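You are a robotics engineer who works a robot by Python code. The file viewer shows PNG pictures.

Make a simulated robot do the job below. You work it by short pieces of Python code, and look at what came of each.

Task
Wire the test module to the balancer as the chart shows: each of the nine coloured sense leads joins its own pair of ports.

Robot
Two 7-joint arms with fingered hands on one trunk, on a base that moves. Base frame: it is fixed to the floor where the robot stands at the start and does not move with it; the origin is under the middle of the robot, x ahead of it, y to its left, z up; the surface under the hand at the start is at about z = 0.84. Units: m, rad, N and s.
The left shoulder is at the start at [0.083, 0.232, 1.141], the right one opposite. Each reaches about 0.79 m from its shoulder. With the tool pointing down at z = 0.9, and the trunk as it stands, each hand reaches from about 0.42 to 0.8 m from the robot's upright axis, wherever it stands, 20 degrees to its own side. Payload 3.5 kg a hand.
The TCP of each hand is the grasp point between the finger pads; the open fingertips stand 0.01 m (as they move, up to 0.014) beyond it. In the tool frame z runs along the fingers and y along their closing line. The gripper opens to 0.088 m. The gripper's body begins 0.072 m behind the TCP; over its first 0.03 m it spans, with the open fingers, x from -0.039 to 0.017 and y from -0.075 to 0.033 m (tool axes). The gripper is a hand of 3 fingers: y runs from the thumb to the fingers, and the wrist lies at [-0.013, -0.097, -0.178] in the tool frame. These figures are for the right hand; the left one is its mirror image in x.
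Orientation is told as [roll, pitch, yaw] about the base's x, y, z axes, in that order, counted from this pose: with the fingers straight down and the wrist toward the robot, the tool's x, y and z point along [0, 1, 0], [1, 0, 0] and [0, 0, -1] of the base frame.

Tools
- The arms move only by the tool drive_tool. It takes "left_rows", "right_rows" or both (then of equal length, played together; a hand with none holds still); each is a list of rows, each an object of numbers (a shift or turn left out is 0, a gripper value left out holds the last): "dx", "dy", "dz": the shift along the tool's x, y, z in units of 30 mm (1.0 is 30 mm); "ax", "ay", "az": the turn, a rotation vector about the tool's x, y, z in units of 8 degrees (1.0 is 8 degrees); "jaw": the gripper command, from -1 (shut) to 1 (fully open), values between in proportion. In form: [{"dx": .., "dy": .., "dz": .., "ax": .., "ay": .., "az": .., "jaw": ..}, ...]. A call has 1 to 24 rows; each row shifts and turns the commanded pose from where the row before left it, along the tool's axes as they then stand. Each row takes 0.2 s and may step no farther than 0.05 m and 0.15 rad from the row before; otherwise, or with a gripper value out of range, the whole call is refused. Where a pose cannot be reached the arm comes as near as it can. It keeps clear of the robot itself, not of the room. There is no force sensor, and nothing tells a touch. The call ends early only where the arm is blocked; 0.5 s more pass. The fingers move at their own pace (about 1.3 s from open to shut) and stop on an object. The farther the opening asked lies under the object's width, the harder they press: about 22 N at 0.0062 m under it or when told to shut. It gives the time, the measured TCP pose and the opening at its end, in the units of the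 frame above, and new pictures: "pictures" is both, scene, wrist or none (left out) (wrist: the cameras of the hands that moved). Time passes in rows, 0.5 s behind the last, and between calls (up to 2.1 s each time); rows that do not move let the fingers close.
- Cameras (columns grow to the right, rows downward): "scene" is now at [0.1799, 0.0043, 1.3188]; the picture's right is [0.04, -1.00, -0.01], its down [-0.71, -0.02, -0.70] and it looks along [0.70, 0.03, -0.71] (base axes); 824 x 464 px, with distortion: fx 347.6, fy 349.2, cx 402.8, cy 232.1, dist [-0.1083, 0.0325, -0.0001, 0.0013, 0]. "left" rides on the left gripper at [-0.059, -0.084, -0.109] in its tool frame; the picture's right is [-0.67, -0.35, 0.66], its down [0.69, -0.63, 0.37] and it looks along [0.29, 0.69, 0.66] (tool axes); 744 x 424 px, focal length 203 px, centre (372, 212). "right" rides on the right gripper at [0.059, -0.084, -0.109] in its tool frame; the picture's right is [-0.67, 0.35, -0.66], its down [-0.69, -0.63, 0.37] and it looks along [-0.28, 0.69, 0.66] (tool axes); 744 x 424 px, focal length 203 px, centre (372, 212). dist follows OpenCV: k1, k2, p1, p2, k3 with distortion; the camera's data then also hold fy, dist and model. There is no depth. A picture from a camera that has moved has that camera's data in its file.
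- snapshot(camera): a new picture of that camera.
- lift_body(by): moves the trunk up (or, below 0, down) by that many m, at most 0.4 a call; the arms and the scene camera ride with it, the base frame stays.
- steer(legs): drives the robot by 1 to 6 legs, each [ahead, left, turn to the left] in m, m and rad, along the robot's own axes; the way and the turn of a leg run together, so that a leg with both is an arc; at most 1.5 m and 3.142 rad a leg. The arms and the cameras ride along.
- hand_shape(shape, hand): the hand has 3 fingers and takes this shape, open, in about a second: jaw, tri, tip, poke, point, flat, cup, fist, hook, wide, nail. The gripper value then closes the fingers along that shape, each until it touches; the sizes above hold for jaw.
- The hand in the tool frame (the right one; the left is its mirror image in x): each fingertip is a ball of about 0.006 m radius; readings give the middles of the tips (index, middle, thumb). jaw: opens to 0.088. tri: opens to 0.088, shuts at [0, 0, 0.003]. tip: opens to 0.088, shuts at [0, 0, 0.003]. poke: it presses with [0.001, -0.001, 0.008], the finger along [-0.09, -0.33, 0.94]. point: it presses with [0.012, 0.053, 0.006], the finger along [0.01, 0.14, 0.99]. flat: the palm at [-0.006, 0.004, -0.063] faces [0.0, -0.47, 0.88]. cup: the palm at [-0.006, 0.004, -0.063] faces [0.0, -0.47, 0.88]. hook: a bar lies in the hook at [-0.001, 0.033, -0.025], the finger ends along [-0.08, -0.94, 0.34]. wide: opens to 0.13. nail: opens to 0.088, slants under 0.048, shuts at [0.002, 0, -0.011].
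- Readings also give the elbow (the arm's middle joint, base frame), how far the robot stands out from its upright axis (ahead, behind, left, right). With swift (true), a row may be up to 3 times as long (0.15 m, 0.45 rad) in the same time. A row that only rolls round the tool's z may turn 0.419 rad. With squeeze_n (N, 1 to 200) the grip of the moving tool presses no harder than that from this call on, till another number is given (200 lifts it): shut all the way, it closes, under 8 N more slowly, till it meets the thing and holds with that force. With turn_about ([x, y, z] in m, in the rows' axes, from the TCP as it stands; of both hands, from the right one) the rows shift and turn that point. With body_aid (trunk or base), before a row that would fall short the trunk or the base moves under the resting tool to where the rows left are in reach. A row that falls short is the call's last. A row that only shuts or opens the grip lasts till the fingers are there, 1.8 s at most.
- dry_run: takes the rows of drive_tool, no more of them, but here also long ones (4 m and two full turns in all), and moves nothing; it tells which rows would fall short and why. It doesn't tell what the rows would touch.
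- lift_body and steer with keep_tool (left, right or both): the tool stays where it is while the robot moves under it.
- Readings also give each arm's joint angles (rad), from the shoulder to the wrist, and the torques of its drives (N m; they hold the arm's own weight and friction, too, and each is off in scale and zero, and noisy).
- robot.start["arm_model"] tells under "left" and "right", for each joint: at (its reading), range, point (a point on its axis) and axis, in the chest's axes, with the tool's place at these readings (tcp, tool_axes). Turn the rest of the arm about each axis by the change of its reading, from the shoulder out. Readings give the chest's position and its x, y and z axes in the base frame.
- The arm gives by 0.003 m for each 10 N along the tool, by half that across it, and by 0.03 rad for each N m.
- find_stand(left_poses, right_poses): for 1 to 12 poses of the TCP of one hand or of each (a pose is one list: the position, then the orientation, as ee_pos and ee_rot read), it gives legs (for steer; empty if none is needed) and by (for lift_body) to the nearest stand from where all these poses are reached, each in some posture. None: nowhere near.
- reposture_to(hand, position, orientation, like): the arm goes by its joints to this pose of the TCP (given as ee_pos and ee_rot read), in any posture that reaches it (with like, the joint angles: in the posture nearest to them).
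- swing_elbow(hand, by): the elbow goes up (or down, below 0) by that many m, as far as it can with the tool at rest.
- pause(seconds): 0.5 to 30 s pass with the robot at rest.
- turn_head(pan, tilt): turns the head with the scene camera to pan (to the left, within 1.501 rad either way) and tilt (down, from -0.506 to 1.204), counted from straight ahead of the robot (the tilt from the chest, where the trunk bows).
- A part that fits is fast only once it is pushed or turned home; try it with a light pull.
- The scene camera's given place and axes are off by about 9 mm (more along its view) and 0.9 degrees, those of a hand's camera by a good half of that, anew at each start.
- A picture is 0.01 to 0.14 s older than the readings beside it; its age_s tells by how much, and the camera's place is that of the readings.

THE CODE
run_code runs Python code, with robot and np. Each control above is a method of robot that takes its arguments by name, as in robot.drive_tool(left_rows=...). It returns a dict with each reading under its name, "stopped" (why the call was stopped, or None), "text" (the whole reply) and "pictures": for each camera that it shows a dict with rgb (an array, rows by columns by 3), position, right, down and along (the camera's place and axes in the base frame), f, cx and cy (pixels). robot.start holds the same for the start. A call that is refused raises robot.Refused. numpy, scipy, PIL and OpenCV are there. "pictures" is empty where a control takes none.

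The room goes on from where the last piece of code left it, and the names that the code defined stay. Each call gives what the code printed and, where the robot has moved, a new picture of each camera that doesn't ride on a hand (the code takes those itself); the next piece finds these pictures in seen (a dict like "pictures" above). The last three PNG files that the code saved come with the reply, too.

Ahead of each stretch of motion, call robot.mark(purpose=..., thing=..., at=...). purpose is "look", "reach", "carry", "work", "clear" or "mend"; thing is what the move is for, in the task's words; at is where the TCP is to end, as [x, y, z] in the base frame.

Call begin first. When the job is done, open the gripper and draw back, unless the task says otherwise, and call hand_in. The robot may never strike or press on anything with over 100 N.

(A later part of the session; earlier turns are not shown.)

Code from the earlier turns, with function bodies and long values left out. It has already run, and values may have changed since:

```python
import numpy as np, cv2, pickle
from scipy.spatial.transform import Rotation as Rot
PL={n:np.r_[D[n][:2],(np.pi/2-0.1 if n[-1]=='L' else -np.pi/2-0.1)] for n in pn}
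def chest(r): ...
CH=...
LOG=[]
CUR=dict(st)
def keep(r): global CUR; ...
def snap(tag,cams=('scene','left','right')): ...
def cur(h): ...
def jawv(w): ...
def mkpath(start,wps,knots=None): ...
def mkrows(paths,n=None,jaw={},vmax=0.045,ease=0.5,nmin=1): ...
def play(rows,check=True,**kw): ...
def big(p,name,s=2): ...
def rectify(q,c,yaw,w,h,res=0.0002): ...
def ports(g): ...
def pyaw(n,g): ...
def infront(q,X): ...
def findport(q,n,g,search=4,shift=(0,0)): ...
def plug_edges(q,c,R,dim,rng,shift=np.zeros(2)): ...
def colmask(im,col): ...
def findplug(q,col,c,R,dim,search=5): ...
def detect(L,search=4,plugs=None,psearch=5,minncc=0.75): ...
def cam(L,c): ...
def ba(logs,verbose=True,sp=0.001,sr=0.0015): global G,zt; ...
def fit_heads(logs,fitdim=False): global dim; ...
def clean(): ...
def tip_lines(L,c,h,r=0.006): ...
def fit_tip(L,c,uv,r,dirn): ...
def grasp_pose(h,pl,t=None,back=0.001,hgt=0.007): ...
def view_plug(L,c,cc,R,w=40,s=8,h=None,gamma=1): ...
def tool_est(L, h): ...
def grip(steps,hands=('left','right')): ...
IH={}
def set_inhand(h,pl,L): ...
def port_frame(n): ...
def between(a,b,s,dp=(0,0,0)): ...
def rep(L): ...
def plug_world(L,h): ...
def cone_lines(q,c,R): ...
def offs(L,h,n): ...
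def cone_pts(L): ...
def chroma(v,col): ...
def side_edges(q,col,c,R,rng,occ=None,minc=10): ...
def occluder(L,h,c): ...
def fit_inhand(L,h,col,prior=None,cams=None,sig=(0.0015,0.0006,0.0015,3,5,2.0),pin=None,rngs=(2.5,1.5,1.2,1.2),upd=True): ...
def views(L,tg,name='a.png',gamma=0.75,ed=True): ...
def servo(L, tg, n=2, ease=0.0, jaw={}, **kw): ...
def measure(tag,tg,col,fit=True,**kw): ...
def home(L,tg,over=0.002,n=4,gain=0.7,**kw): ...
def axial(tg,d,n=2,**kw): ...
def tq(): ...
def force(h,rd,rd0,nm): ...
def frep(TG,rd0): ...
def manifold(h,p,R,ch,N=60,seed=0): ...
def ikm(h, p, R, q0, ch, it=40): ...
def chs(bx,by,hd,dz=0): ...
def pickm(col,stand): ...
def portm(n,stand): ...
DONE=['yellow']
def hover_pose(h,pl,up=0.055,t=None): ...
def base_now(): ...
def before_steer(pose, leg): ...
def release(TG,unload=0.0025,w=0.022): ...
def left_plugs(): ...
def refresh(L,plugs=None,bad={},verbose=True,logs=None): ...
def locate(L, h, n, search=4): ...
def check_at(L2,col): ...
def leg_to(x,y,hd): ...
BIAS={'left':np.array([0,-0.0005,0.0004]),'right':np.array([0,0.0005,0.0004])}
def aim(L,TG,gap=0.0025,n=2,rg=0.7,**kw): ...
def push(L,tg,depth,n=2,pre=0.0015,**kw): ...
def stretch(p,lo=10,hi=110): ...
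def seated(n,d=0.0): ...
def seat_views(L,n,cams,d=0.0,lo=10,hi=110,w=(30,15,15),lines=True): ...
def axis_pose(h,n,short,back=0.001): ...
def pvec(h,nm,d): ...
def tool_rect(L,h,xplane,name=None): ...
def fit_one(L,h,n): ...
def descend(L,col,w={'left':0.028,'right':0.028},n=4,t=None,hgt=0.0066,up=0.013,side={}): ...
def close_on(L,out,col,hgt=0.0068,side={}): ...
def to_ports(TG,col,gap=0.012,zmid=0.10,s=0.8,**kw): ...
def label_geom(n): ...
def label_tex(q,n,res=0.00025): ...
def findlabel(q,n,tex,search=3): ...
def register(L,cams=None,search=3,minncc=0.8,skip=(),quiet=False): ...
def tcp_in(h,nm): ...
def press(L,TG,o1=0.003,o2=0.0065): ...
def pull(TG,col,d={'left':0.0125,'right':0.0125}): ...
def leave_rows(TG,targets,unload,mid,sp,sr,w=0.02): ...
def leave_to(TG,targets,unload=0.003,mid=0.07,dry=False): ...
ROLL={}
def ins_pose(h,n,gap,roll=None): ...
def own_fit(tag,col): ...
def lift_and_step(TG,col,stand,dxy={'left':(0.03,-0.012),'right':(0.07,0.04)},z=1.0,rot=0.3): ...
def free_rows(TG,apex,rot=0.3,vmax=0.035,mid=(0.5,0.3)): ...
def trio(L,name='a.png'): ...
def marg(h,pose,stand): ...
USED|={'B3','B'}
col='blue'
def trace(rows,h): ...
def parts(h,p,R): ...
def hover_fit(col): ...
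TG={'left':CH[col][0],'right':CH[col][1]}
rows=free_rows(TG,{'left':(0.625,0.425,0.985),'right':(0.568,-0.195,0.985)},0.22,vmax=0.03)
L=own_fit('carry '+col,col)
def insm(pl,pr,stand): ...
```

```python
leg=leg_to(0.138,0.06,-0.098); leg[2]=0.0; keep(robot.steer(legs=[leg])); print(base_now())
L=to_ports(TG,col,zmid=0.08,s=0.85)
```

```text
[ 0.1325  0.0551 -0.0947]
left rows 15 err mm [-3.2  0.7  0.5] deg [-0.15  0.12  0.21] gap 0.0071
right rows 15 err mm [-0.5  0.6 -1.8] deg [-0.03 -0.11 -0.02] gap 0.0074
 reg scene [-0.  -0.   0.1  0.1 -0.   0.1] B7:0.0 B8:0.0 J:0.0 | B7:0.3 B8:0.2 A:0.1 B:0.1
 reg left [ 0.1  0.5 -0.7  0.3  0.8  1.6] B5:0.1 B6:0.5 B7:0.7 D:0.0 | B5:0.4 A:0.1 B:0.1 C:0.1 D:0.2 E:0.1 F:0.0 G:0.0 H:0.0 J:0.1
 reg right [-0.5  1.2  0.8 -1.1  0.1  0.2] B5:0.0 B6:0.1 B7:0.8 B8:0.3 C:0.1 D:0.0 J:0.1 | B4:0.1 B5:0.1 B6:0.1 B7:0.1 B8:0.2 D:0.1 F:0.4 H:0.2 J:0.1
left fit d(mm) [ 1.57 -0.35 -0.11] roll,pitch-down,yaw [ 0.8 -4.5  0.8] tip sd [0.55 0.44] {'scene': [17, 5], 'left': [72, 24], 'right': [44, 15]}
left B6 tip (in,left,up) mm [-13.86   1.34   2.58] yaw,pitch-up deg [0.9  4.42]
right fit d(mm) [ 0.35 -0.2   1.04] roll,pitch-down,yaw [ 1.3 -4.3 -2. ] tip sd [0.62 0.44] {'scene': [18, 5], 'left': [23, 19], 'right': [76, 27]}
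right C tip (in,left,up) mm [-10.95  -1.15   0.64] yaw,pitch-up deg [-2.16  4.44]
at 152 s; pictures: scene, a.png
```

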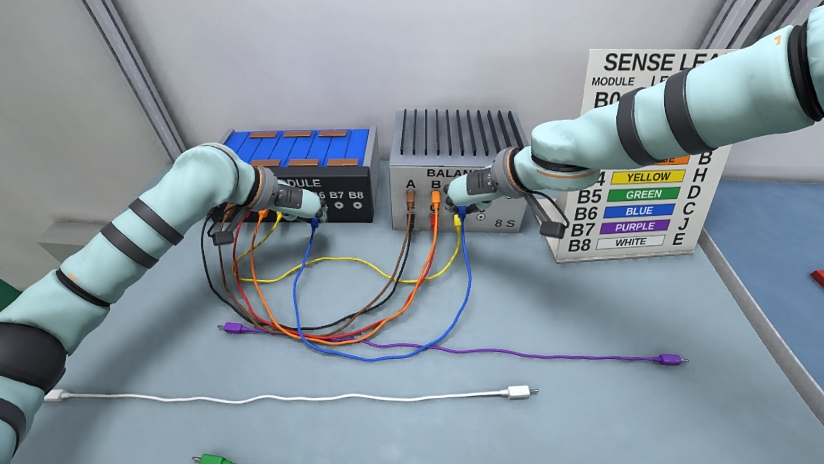

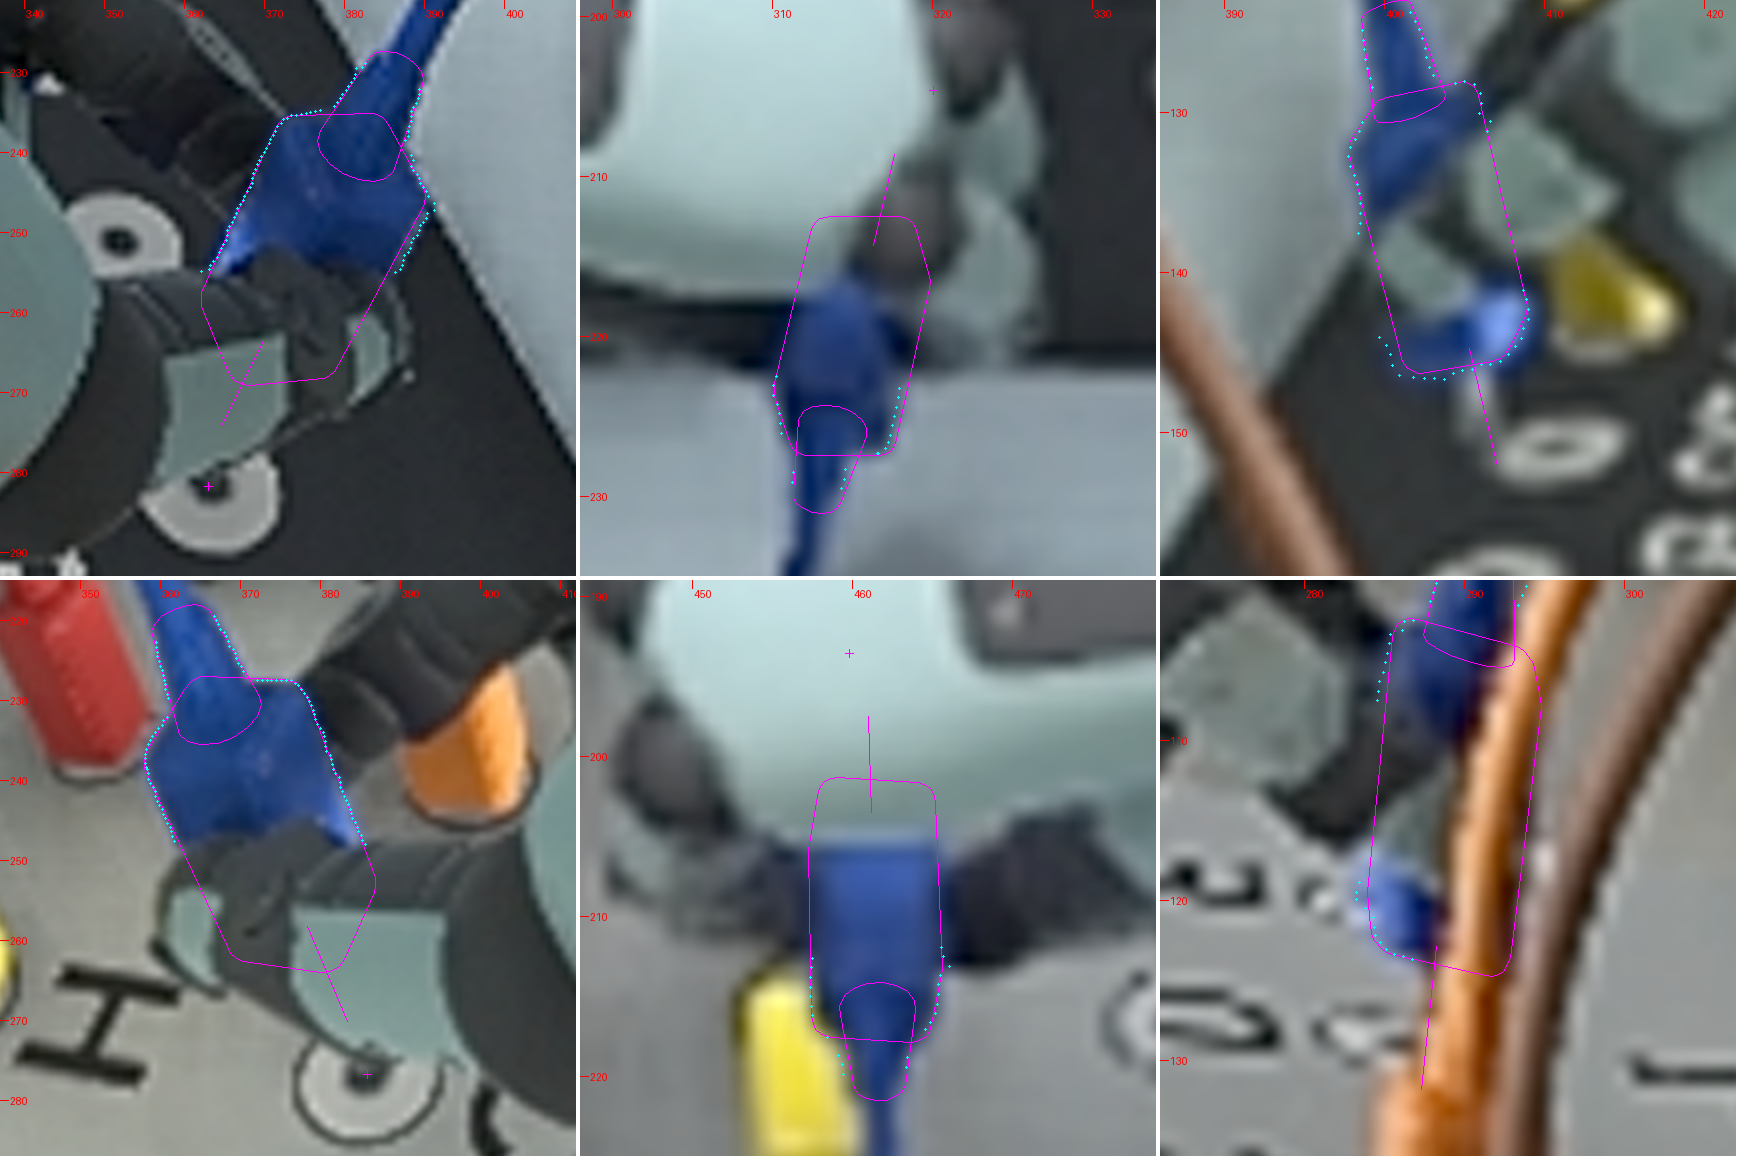

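```python
robot.mark(purpose='work',thing='plug the blue sense lead into B6 and C',at=[float(v) for v in ins_pose('left',TG['left'],-0.0135)[0]])
IH0=dict(IH); aim(L,TG,gap=0.003,n=2,rg=0.65); L=measure('near '+col,TG,col,skip=tuple(TG.values()))
```

```text
reg scene [-0.  -0.   0.3  0.1 -0.1  0.1] B7:0.0 B8:0.0 E:0.1 J:0.0 | B1:0.1 B7:0.3 B8:0.1 A:0.1 B:0.0 J:0.1
 reg left [-0.  -0.5 -0.8  0.8  0.2  1.3] B5:0.2 B7:0.1 | B5:0.3 A:0.1 B:0.1 C:0.1 D:0.1 F:0.0 G:0.1 H:0.1 J:0.2
 reg right [-0.4 -0.3  0.1 -0.2  0.2  0.2] B7:0.1 D:0.0 J:0.1 | B5:0.1 B6:0.0 B7:0.1 B8:0.3 D:0.1 H:0.1 J:0.1
left fit d(mm) [-0.31 -0.21 -0.22] roll,pitch-down,yaw [-0.9  0.8 -1.1] tip sd [0.54 0.44] {'scene': [18, 4], 'left': [74, 22], 'right': [45, 14]}
left B6 tip (in,left,up) mm [-0.95 -1.46 -0.8 ] yaw,pitch-up deg [-0.78  0.8 ]
right fit d(mm) [ 0.27 -0.09  0.17] roll,pitch-down,yaw [-1.9 -0.9  0.9] tip sd [0.54 0.38] {'scene': [25, 4], 'left': [23, 21], 'right': [75, 27]}
right C tip (in,left,up) mm [-3.58  0.41  1.65] yaw,pitch-up deg [-0.19  2.3 ]
at 154 s; pictures: scene, a.png
```

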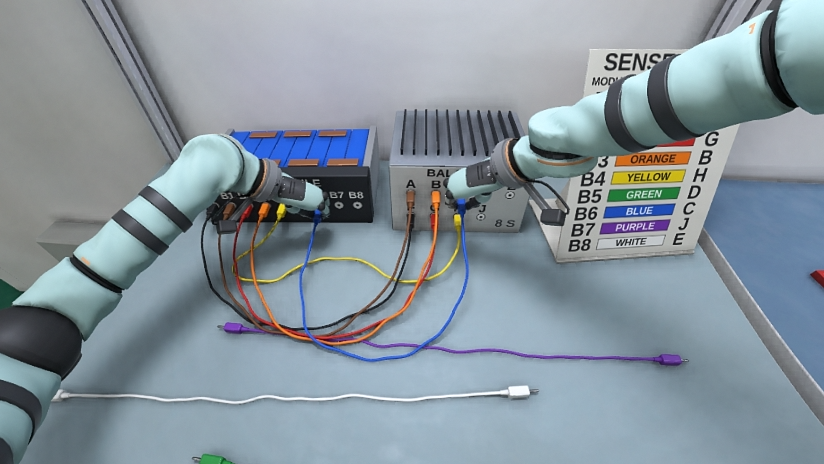

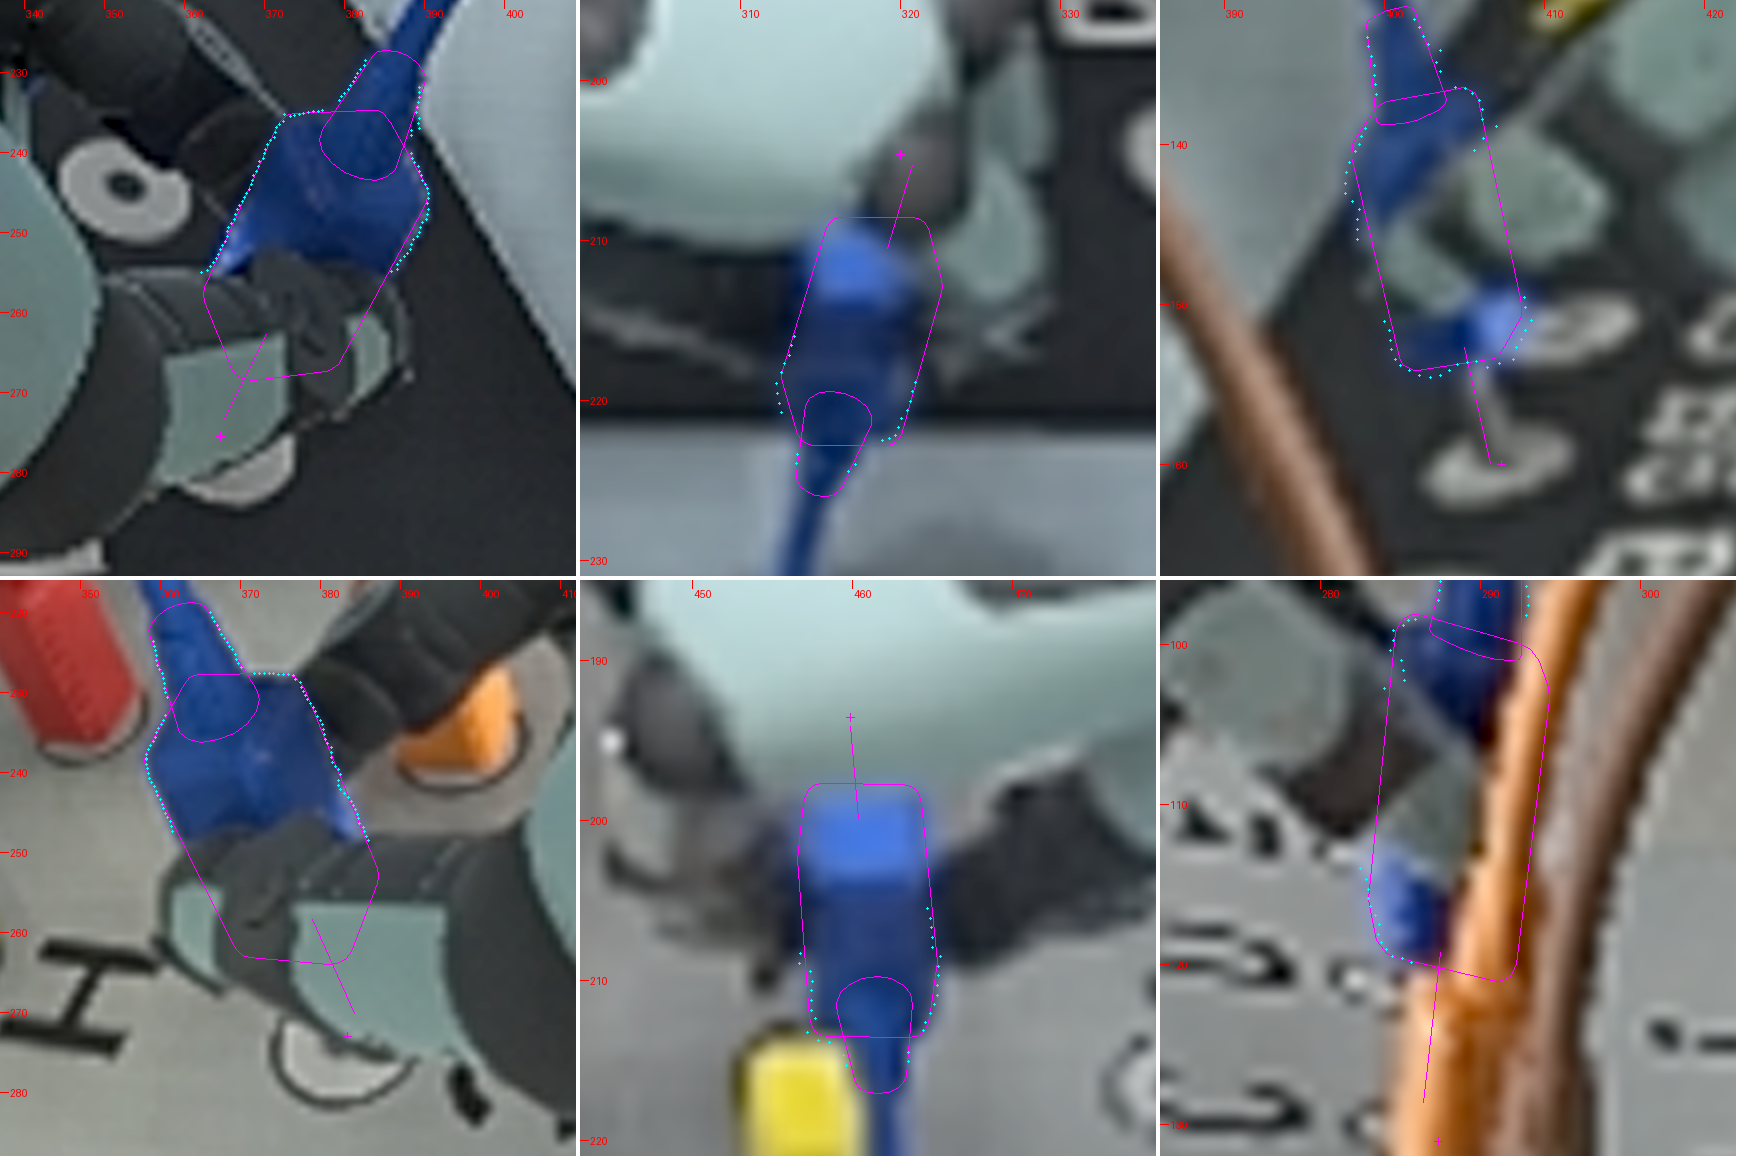

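```python
B0_=dict(BIAS); BIAS['left']=np.array([0,-0.0006,-0.0001])
RD0=dict(CUR); IH0=dict(IH); push(L,TG,0.005,n=3); BIAS.update(B0_); frep(TG,RD0); L=measure('in '+col,TG,col,skip=tuple(TG.values()),quiet=True)
```

```text
left F [ 3.3  0.9 -0.5] tcp [-24.1  -1.2   3.1] gap 0.0075
right F [ 2.3  0.6 -0.8] tcp [-26.8  -0.1   2.3] gap 0.0067
left fit d(mm) [-0.69 -0.06 -0.19] roll,pitch-down,yaw [-0.2 -0.8 -0.6] tip sd [0.54 0.44] {'scene': [20, 4], 'left': [77, 23], 'right': [44, 16]}
left B6 tip (in,left,up) mm [ 3.45 -1.48  0.42] yaw,pitch-up deg [-1.41  1.57]
right fit d(mm) [-0.36 -0.19  0.1 ] roll,pitch-down,yaw [ 0.7 -1.6 -0.6] tip sd [0.67 0.51] {'scene': [26, 4], 'left': [18, 11], 'right': [75, 28]}
right C tip (in,left,up) mm [ 2.56 -0.26  1.41] yaw,pitch-up deg [-0.77  3.96]
at 155 s; pictures: scene, a.png
```

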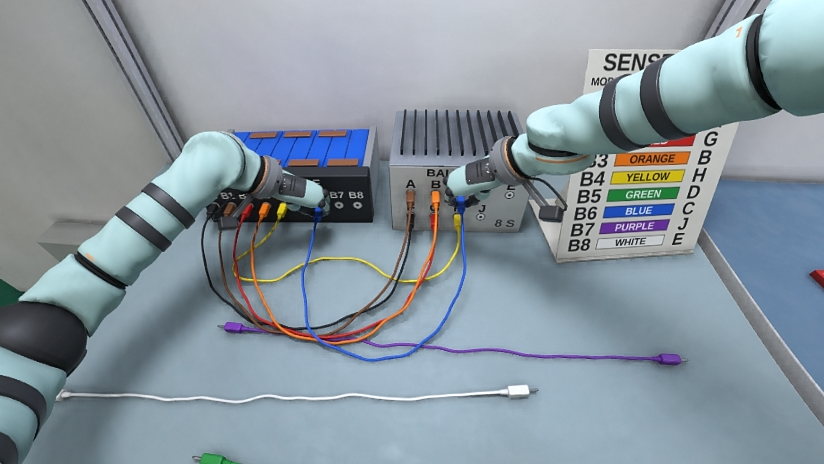

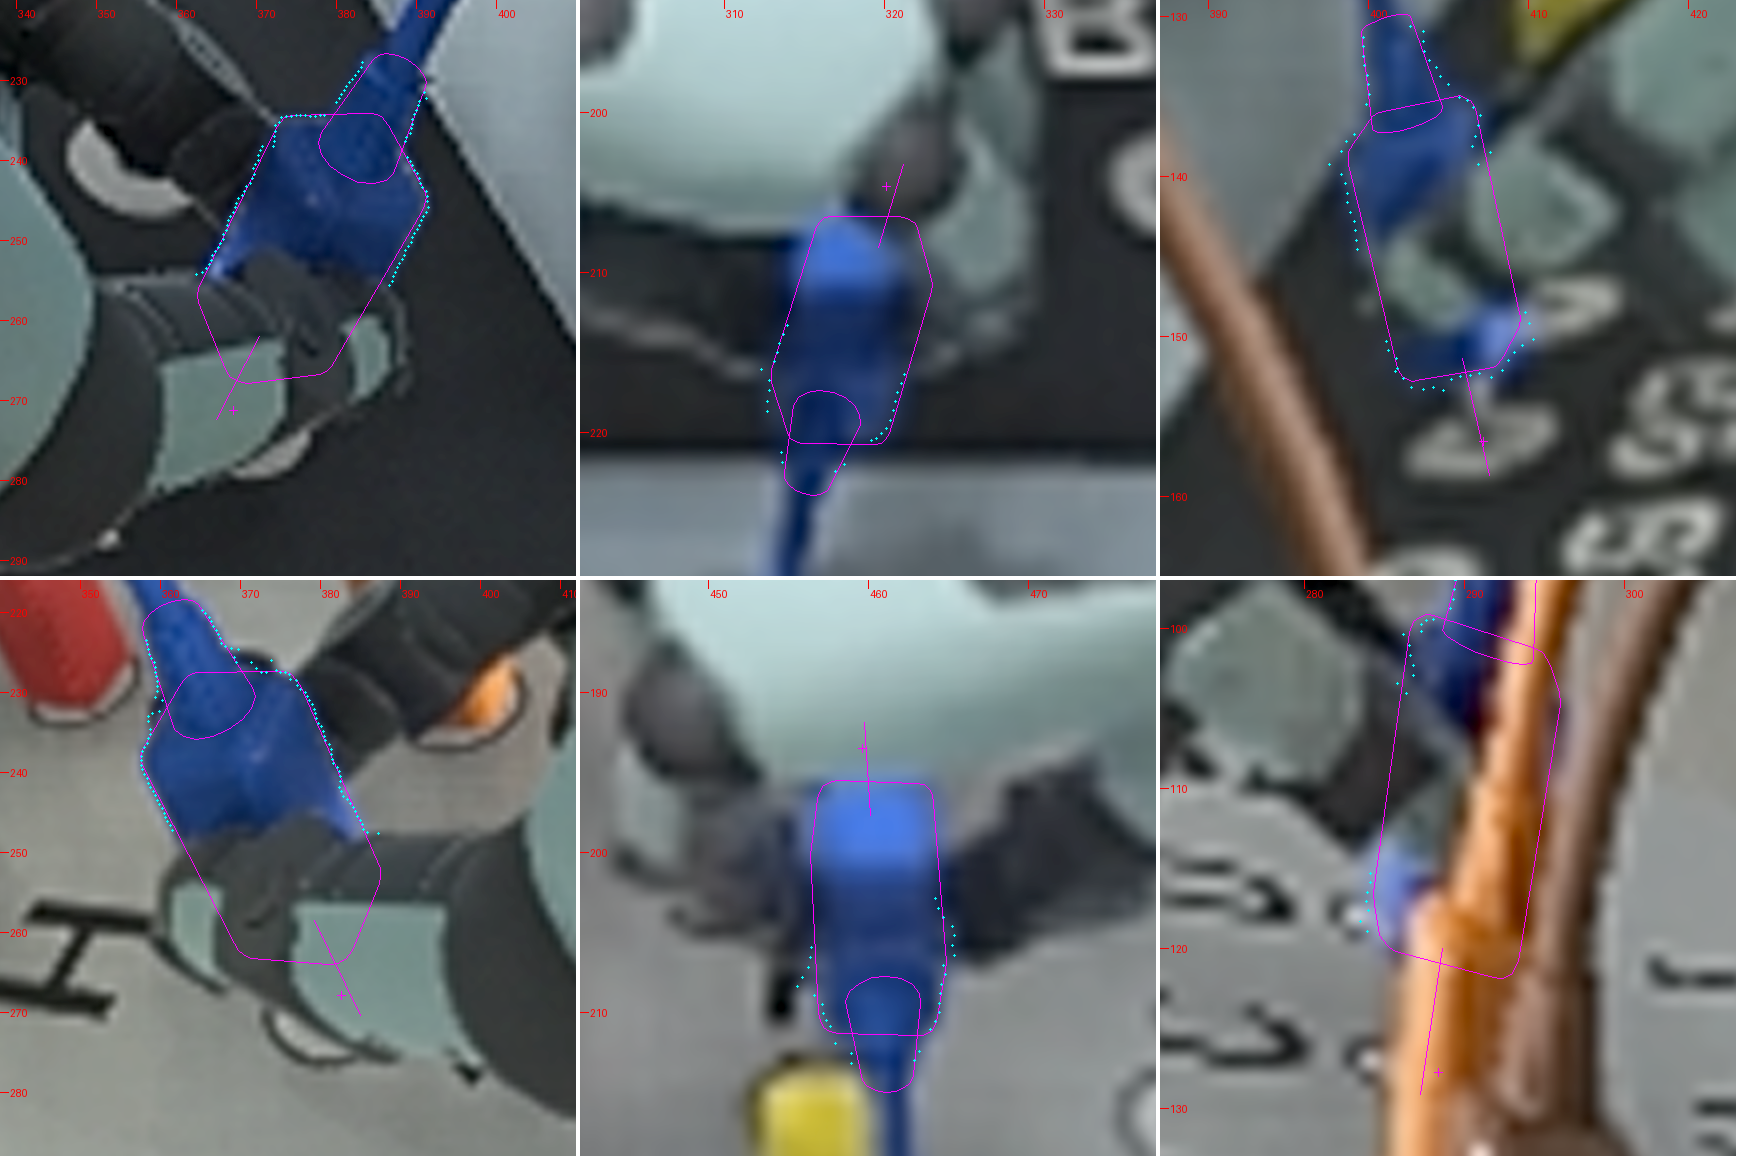

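```python
ok=press(L,TG); print(ok); L=measure('home '+col,TG,col,skip=tuple(TG.values()),quiet=True)
```

```text
left F [7.2 3.  0.8] tcp [-13.8  -2.    5.7] gap 0.0076
right F [ 7.7 -1.9  1.3] tcp [-14.1   1.2   3.8] gap 0.0061
   left lat err [ 2.6 -1.5] thumb -0.0017
   right lat err [-0.1 -1.5] thumb -0.0023
left F [12.   4.4  1. ] tcp [-11.5  -1.    5.1] gap 0.0079
right F [14.7 -1.4  0.3] tcp [-13.    1.2   3.3] gap 0.0061
   lat err {'left': array([ 1.6, -0.9]), 'right': array([-0.1, -1. ])} thumbs [-0.004, -0.0026]
True
left fit d(mm) [-4.06  0.13 -0.7 ] roll,pitch-down,yaw [-0.7  0.1 -0.2] tip sd [0.63 0.53] {'scene': [27, 4], 'left': [81, 24], 'right': [36, 16]}
left B6 tip (in,left,up) mm [13.14 -1.09  0.46] yaw,pitch-up deg [-1.29  0.64]
right fit d(mm) [-3.29  0.59  0.  ] roll,pitch-down,yaw [ 0.1  1.2 -1.5] tip sd [0.7  0.51] {'scene': [29, 2], 'left': [15, 10], 'right': [78, 28]}
right C tip (in,left,up) mm [13.38 -0.04  0.89] yaw,pitch-up deg [-1.11  1.05]
at 157 s; pictures: scene, a.png
```

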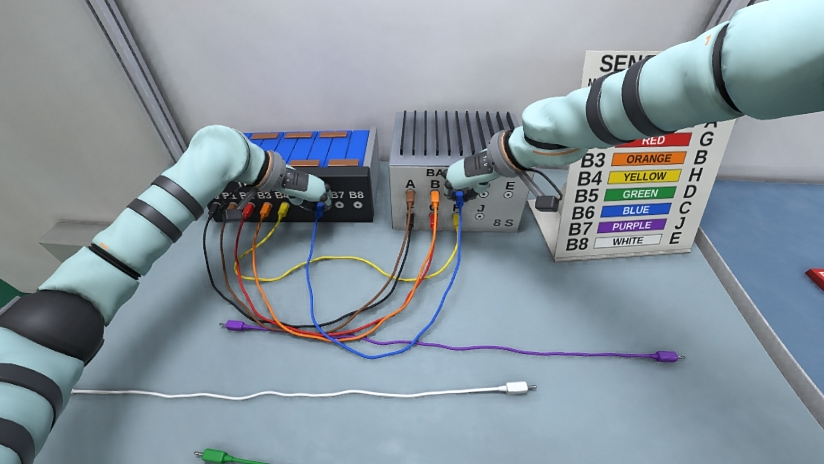

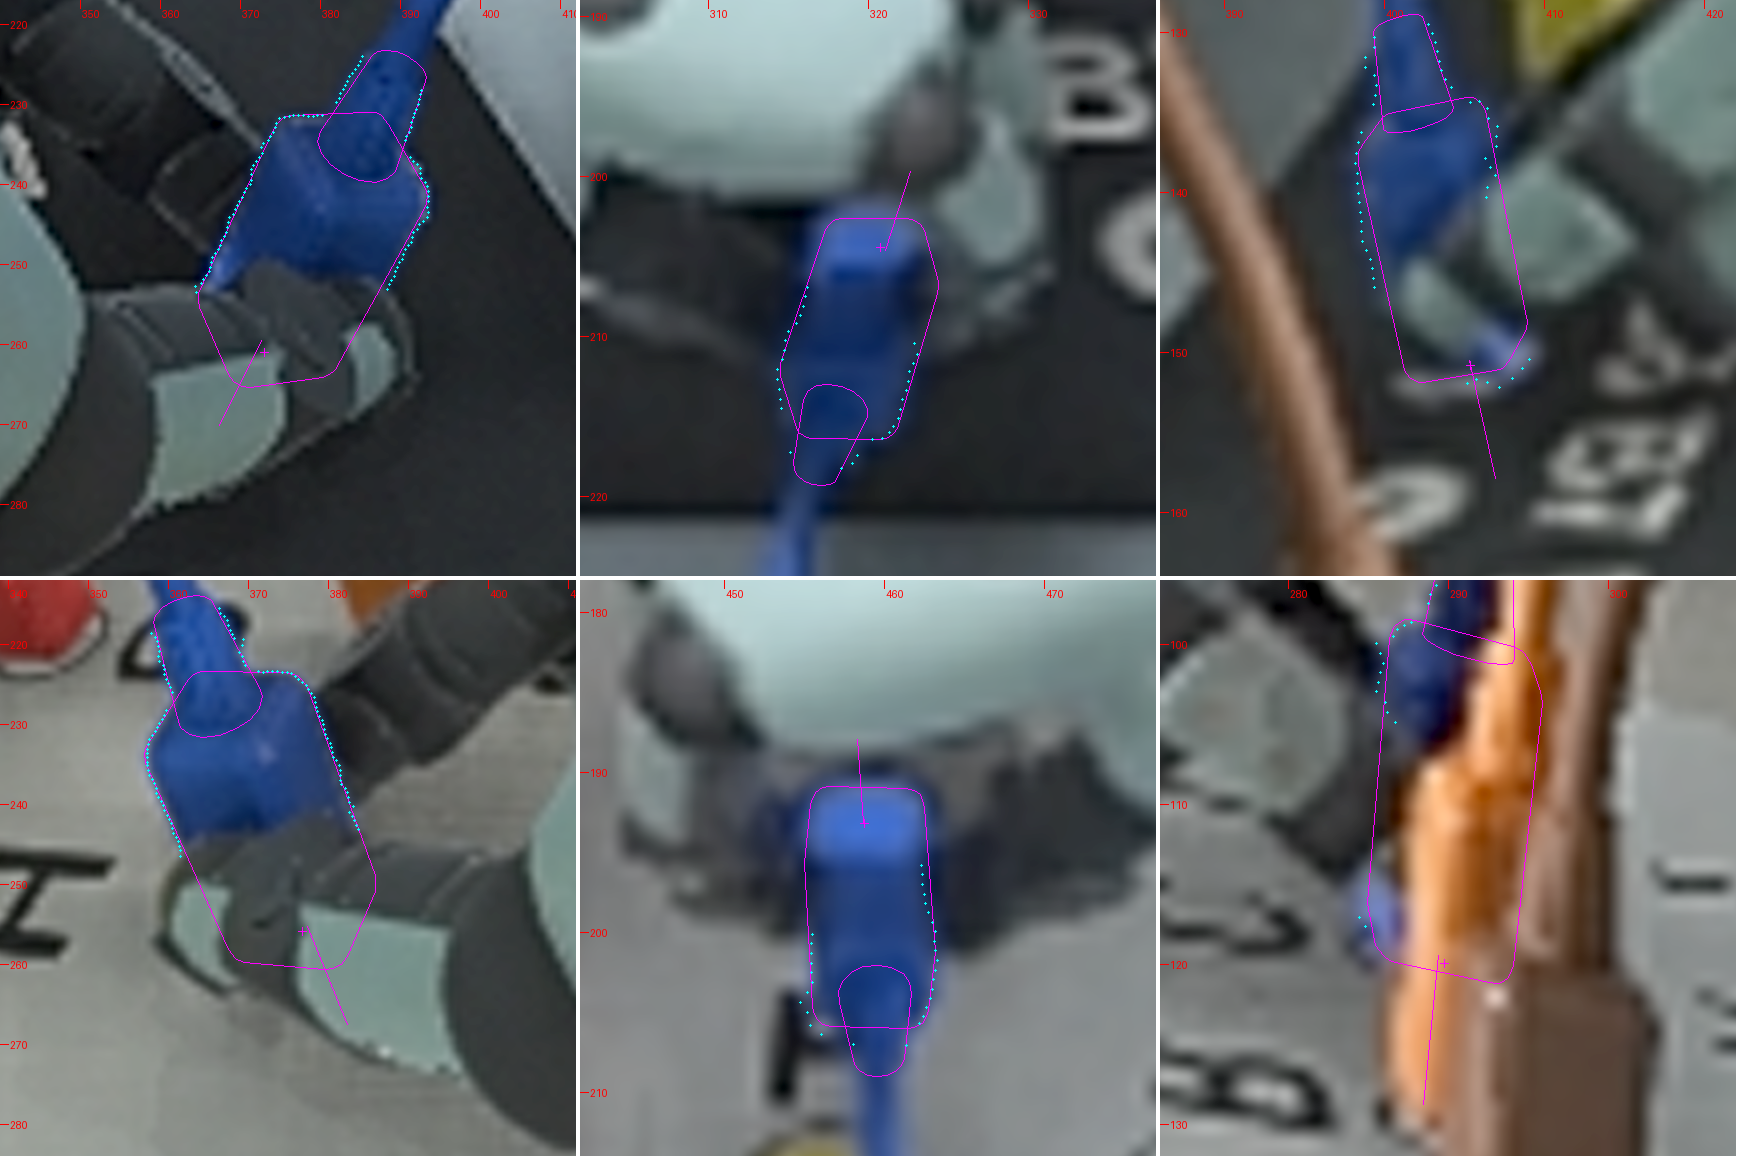

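```python
L=pull(TG,col,d={'left':0.0155,'right':0.0155})
q=cam(L,'scene'); big(L['pics']['scene'],'b.png',2)
ROLL['J']=8
for by in (0.055,0.0):
  for bx in (0.02,0.0,-0.02,-0.04,-0.06):
    st=(bx,by,-0.097); o=[]
    for h,s,ap in(('left','L',(0.495,0.35,1.0)),('right','R',(0.43,-0.27,1.0))):
        g=grasp_pose(h,PL['purple'+s]); B=ins_pose(h,CH['purple'][0 if h=='left' else 1],0.012)
        o.append(marg(h,(np.array(ap),between(g,B,0.22)[1]),st))
    print(bx,by,[(float(a),b) for a,b in pickm('purple',st)],o)
```

```text
left F [-4.1  0.6 -2.4] tcp [-15.6   0.6   2.8] gap 0.008
right F [-2.4 -0.  -1.9] tcp [-15.8  -1.    0.2] gap 0.0064
left fit d(mm) [-0.82 -0.37  0.39] roll,pitch-down,yaw [ 0.5 -2.4 -0.7] tip sd [0.51 0.44] {'scene': [20, 5], 'left': [77, 25], 'right': [44, 16]}
left B6 tip (in,left,up) mm [12.47 -0.68  1.03] yaw,pitch-up deg [-1.4   3.36]
right fit d(mm) [-0.62  0.39  1.05] roll,pitch-down,yaw [-0.5 -0.9 -0.4] tip sd [0.67 0.5 ] {'scene': [28, 4], 'left': [13, 11], 'right': [72, 27]}
right C tip (in,left,up) mm [13.04 -0.31  1.38] yaw,pitch-up deg [-0.43  3.17]
0.02 0.055 [(0.51, 4), (0.42, 4)] [(0.09, 4), (0.02, 4)]
0.0 0.055 [(0.59, 4), (0.49, 4)] [(0.16, 4), (0.09, 4)]
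-0.02 0.055 [(0.68, 4), (0.57, 4)] [(0.23, 4), (0.16, 4)]
-0.04 0.055 [(0.78, 4), (0.66, 4)] [(0.31, 4), (0.24, 4)]
-0.06 0.055 [(0.87, 4), (0.75, 4)] [(0.39, 4), (0.32, 4)]
0.02 0.0 [(0.5, 4), (0.28, 6)] [(0.15, 4), (0.01, 4)]
0.0 0.0 [(0.58, 4), (0.39, 6)] [(0.21, 4), (0.08, 4)]
-0.02 0.0 [(0.67, 4), (0.49, 6)] [(0.29, 4), (0.16, 4)]
-0.04 0.0 [(0.77, 4), (0.58, 6)] [(0.36, 4), (0.24, 4)]
-0.06 0.0 [(0.86, 4), (0.67, 6)] [(0.44, 4), (0.31, 4)]
at 158 s; pictures: scene, a.png, b.png
```

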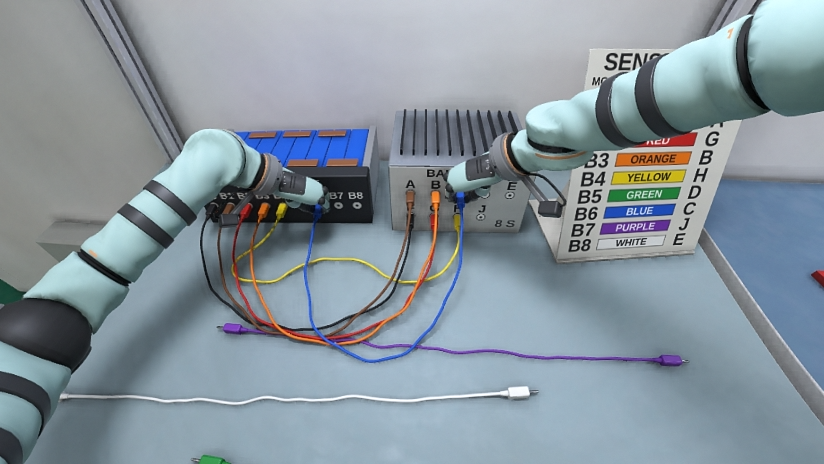

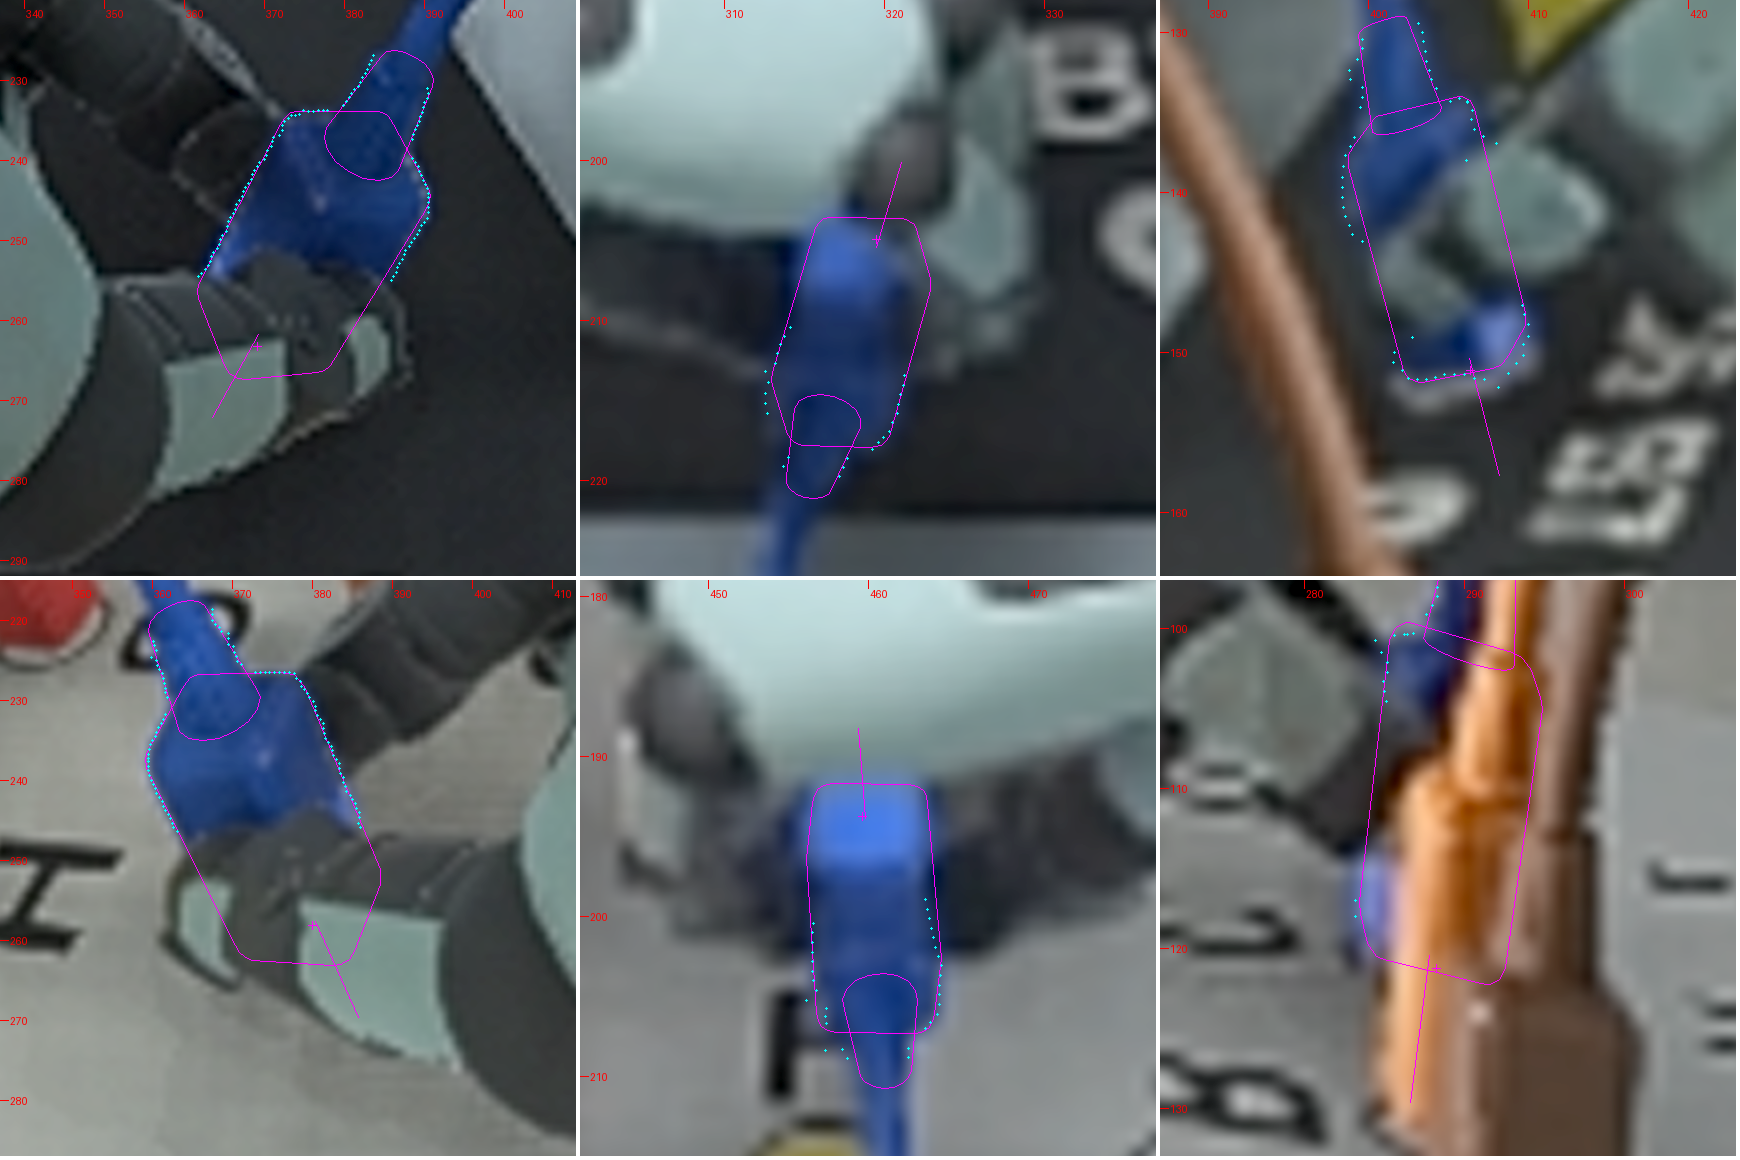

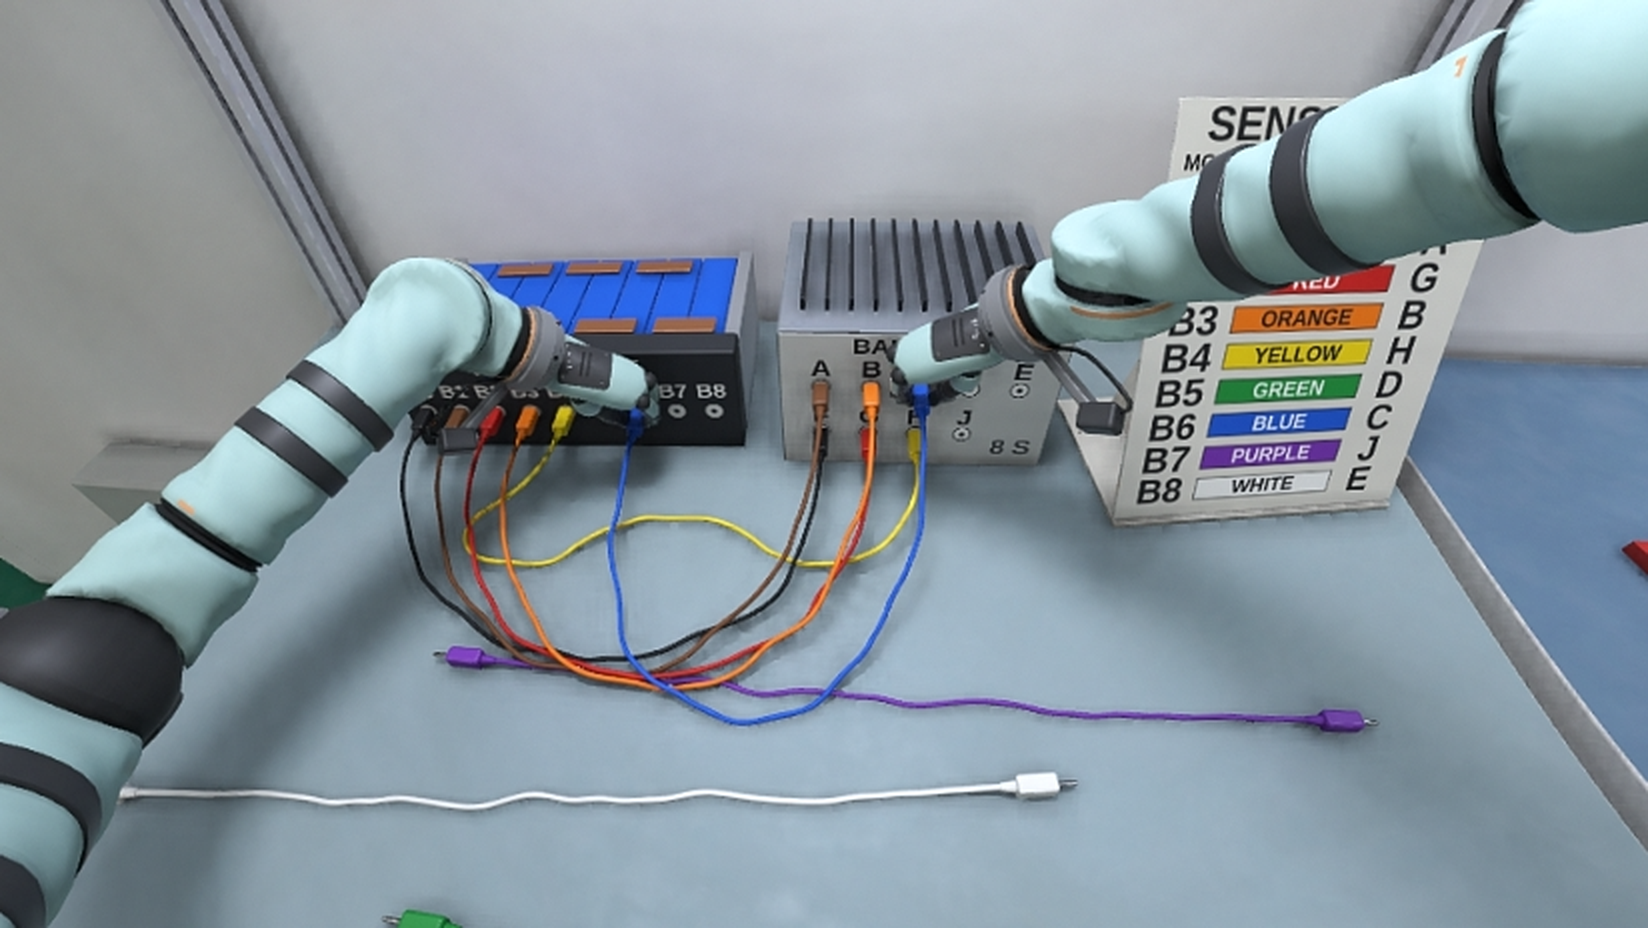

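```python
USED|={'B6','C'}; DONE.append('blue'); col='purple'
def handpts(h):
    s=1 if h=='right' else -1; P=[]
    for x in(-0.024,0.02):
        for y in(-0.035,0.035): P+=[[x*s,y,0.009],[x*s,y*1.6,-0.05]]
    for x in(-0.039,0.017):
        for y in(-0.075,0.033): P+=[[x*s,y,-0.072],[x*s,y,-0.102]]
    for d in np.r_[np.eye(3),-np.eye(3)]: P+=[np.array([0.059*s,-0.084,-0.109])+0.02*d, np.array([-0.013*s,-0.097,-0.178])+0.05*d]
    return np.array(P,float)
def stand_clear(p,R):
    X=p+handpts('right')@R.T; dy=np.maximum(X[:,1]+0.239,0); dx=np.maximum((0.688+0.37*(X[:,2]-0.843)-X[:,0])*0.938,0)
    return np.hypot(dx,dy).min()
leg=leg_to(-0.015,0.055,base_now()[2]); leg[2]=0.0; print(leg)
T={h:before_steer(hover_pose(h,PL[col+s],0.08),leg) for h,s in(('left','L'),('right','R'))}
T={h:(T[h][0]-[0.02,0,0],T[h][1]) for h in T}; print({h:T[h][0] for h in T})
leave_to(TG,T,dry=True)
rows=leave_rows(TG,T,0.003,0.07,{'left':0.45,'right':0.45},{'left':0.45,'right':0.45})
print([round(stand_clear(*x),3) for x in trace(rows,'right')])
print([np.round(x[0],3).tolist() for x in trace(rows,'left')[::2]])
```

```text
[-0.1470253340936339, -0.014101458600277077, 0.0]
{'left': array([0.717 , 0.2979, 0.9308]), 'right': array([ 0.6173, -0.3334,  0.9308])}
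0.45 0.45 20 right hand would fall short: row 9, 10, 11 (row 9: joint 3, 5 at its end (1 is at the shoulder); short by 0.009 m and 0.035 rad; another posture of th
0.55 0.35 23 right hand would fall short: row 11, 12, 13, 14, 15, 16 (row 11: joint 3, 5 at its end (1 is at the shoulder); short by 0.032 m and 0.087 rad; another
0.35 0.55 22 right hand would fall short: row 10, 11, 12, 13 (row 10: joint 3, 5 at its end (1 is at the shoulder); short by 0.018 m and 0.122 rad; another posture
0.7 0.35 23 right hand would fall short: row 10, 11, 12, 13, 14, 15, 16 (row 10: joint 3, 5 at its end (1 is at the shoulder); short by 0.011 m and 0.035 rad; ano
0.25 0.55 22 right hand would fall short: row 10, 11, 12, 13, 14 (row 10: joint 3, 5 at its end (1 is at the shoulder); short by 0.012 m and 0.122 rad; another pos
0.7 0.25 26 right hand would fall short: row 12, 13, 14, 15, 16, 17, 18, 19, 20 (row 12: joint 3, 5 at its end (1 is at the shoulder); short by 0.032 m and 0.052 
0.15 0.55 22 right hand would fall short: row 10, 11, 12, 13, 14 (row 10: joint 3, 5 at its end (1 is at the shoulder); short by 0.008 m and 0.105 rad; another pos
Traceback (most recent call last):
  File "code101", line 16, in <module>
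    leave_to(TG,T,dry=True)
    ~~~~~~~~^^^^^^^^^^^^^^^
  File "code67", line 16, in leave_to
    else: raise RuntimeError('no path')
          ^^^^^^^^^^^^^^^^^^^^^^^^^^^^^
RuntimeError: no path
at 158 s; pictures: scene
```

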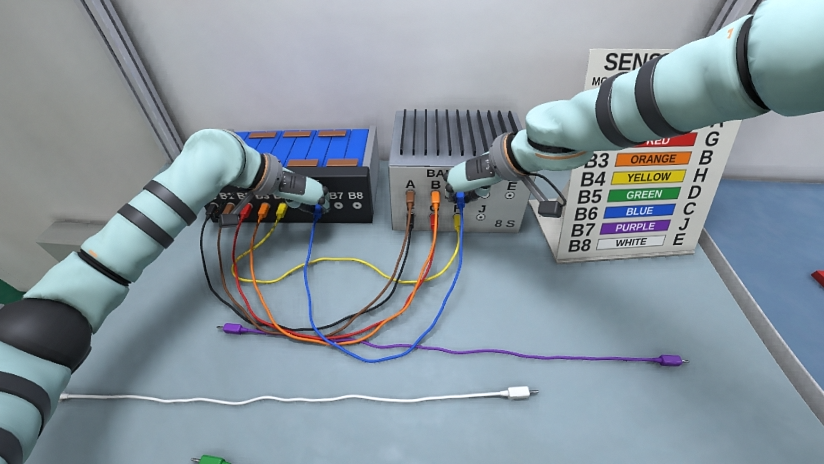

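```python
print(CUR['right_joint angles'],[j['range'] for j in robot.start['arm_model']['right']['joints']] if 'joints' in robot.start['arm_model']['right'] else robot.start['arm_model']['right'])
def leave_rows2(TG,targets,mids,unload=0.003,w=0.02,wj=0.034):
    pre=release(TG,unload,w); paths={}
    for h,nm in TG.items():
        p,R=cur(h); a=(p-R[:,2]*0.04+[0,0,0.015],R); b=targets[h]; sp,sr,dp,dr=mids[h]
        m=(np.r_[between(a,b,sp)[0][:2],max(a[0][2],b[0][2])+0.035]+dp,Rot.from_rotvec(np.radians(dr)).as_matrix()@between(a,b,sr)[1])
        paths[h]=mkpath((p,R),[a,m,b],[0,0.16,0.55,1])
    rows=mkrows(paths,ease=0.5)
    for k in rows: rows[k][4]['jaw']=jawv(wj); rows[k]=pre[k]+rows[k]
    return rows
Z=(0,0,0)
for dp,dr in [((0,0,-0.03),Z),((-0.04,0,-0.03),Z),((-0.04,0,0),Z),((0,0,0.04),Z),(Z,(10,0,0)),(Z,(-10,0,0)),(Z,(0,10,0)),(Z,(0,-10,0))]:
    rows=leave_rows2(TG,T,{'left':(0.45,0.45,Z,Z),'right':(0.45,0.45,dp,dr)})
    print(dp,dr,len(rows['left_rows']),round(min(stand_clear(*x) for x in trace(rows,'right')),3),robot.dry_run(**rows)['text'].split('\n')[0][:150])
```

```text
[2.244, 0.653, -2.491, 1.461, -2.358, -0.4, -2.239] {'at': [2.33124, 1.14214, -1.36397, 2.08305, -2.06891, 1.85563, -2.26666], 'range': [[-1.15192, 2.96706], [-0.40143, 2.56563], [-2.56563, 2.56563], [0.03491, 2.51327], [-2.86234, 2.86234], [-2.86234, 2.86234], [-3.00197, 3.00197]], 'point': [[0.0363, -0.1735, 0.0007], [0.0506, -0.2309, 0.0328], [0.0941, -0.2831, 0.0925], [0.2065, -0.3812, 0.2441], [0.2333, -0.2933, 0.2717], [0.2529, -0.1002, 0.2819], [0.2932, -0.1001, 0.2445]], 'axis': [[-0.0009, -0.9555, 0.2951], [0.6914, -0.2138, -0.6901], [0.4805, -0.5773, 0.6602], [-0.7875, 0.0474, 0.6145], [0.101, 0.9935, 0.0528], [-0.0862, 0.5561, -0.8266], [0.7327, 0.0013, -0.6806]], 'slides':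 [False, False, False, False, False, False, False], 'tcp': [0.3795, -0.0872, 0.1239], 'tool_axes': [[-0.0006, 1.0, 0.0013], [0.9845, 0.0004, 0.1755], [0.1755, 0.0014, -0.9845]]}
(0, 0, -0.03) (0, 0, 0) 20 0.033 every row is in reach
(-0.04, 0, -0.03) (0, 0, 0) 20 0.047 every row is in reach
(-0.04, 0, 0) (0, 0, 0) 20 0.047 right hand would fall short: row 9 (row 9: joint 3, 5 at its end (1 is at the shoulder); short by 0.012 m and 0.052 rad; another posture of the arm re
(0, 0, 0.04) (0, 0, 0) 20 0.047 right hand would fall short: row 9, 10, 11, 12, 13, 14, 15 (row 9: joint 3, 5 at its end (1 is at the shoulder); short by 0.019 m and 0.087 rad; anoth
(0, 0, 0) (10, 0, 0) 20 0.041 right hand would fall short: row 10 (row 10: joint 3, 5 at its end (1 is at the shoulder); short by 0.015 m and 0.07 rad; another posture of the arm r
(0, 0, 0) (-10, 0, 0) 20 0.041 right hand would fall short: row 9, 10, 11, 12, 13, 14 (row 9: joint 3, 5 at its end (1 is at the shoulder); short by 0.022 m and 0.122 rad; another p
(0, 0, 0) (0, 10, 0) 20 0.039 right hand would fall short: row 9, 10, 11, 12, 13, 14 (row 9: joint 3, 5 at its end (1 is at the shoulder); short by 0.02 m and 0.105 rad; another po
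(0, 0, 0) (0, -10, 0) 20 0.043 every row is in reach
at 158 s; pictures: scene
```

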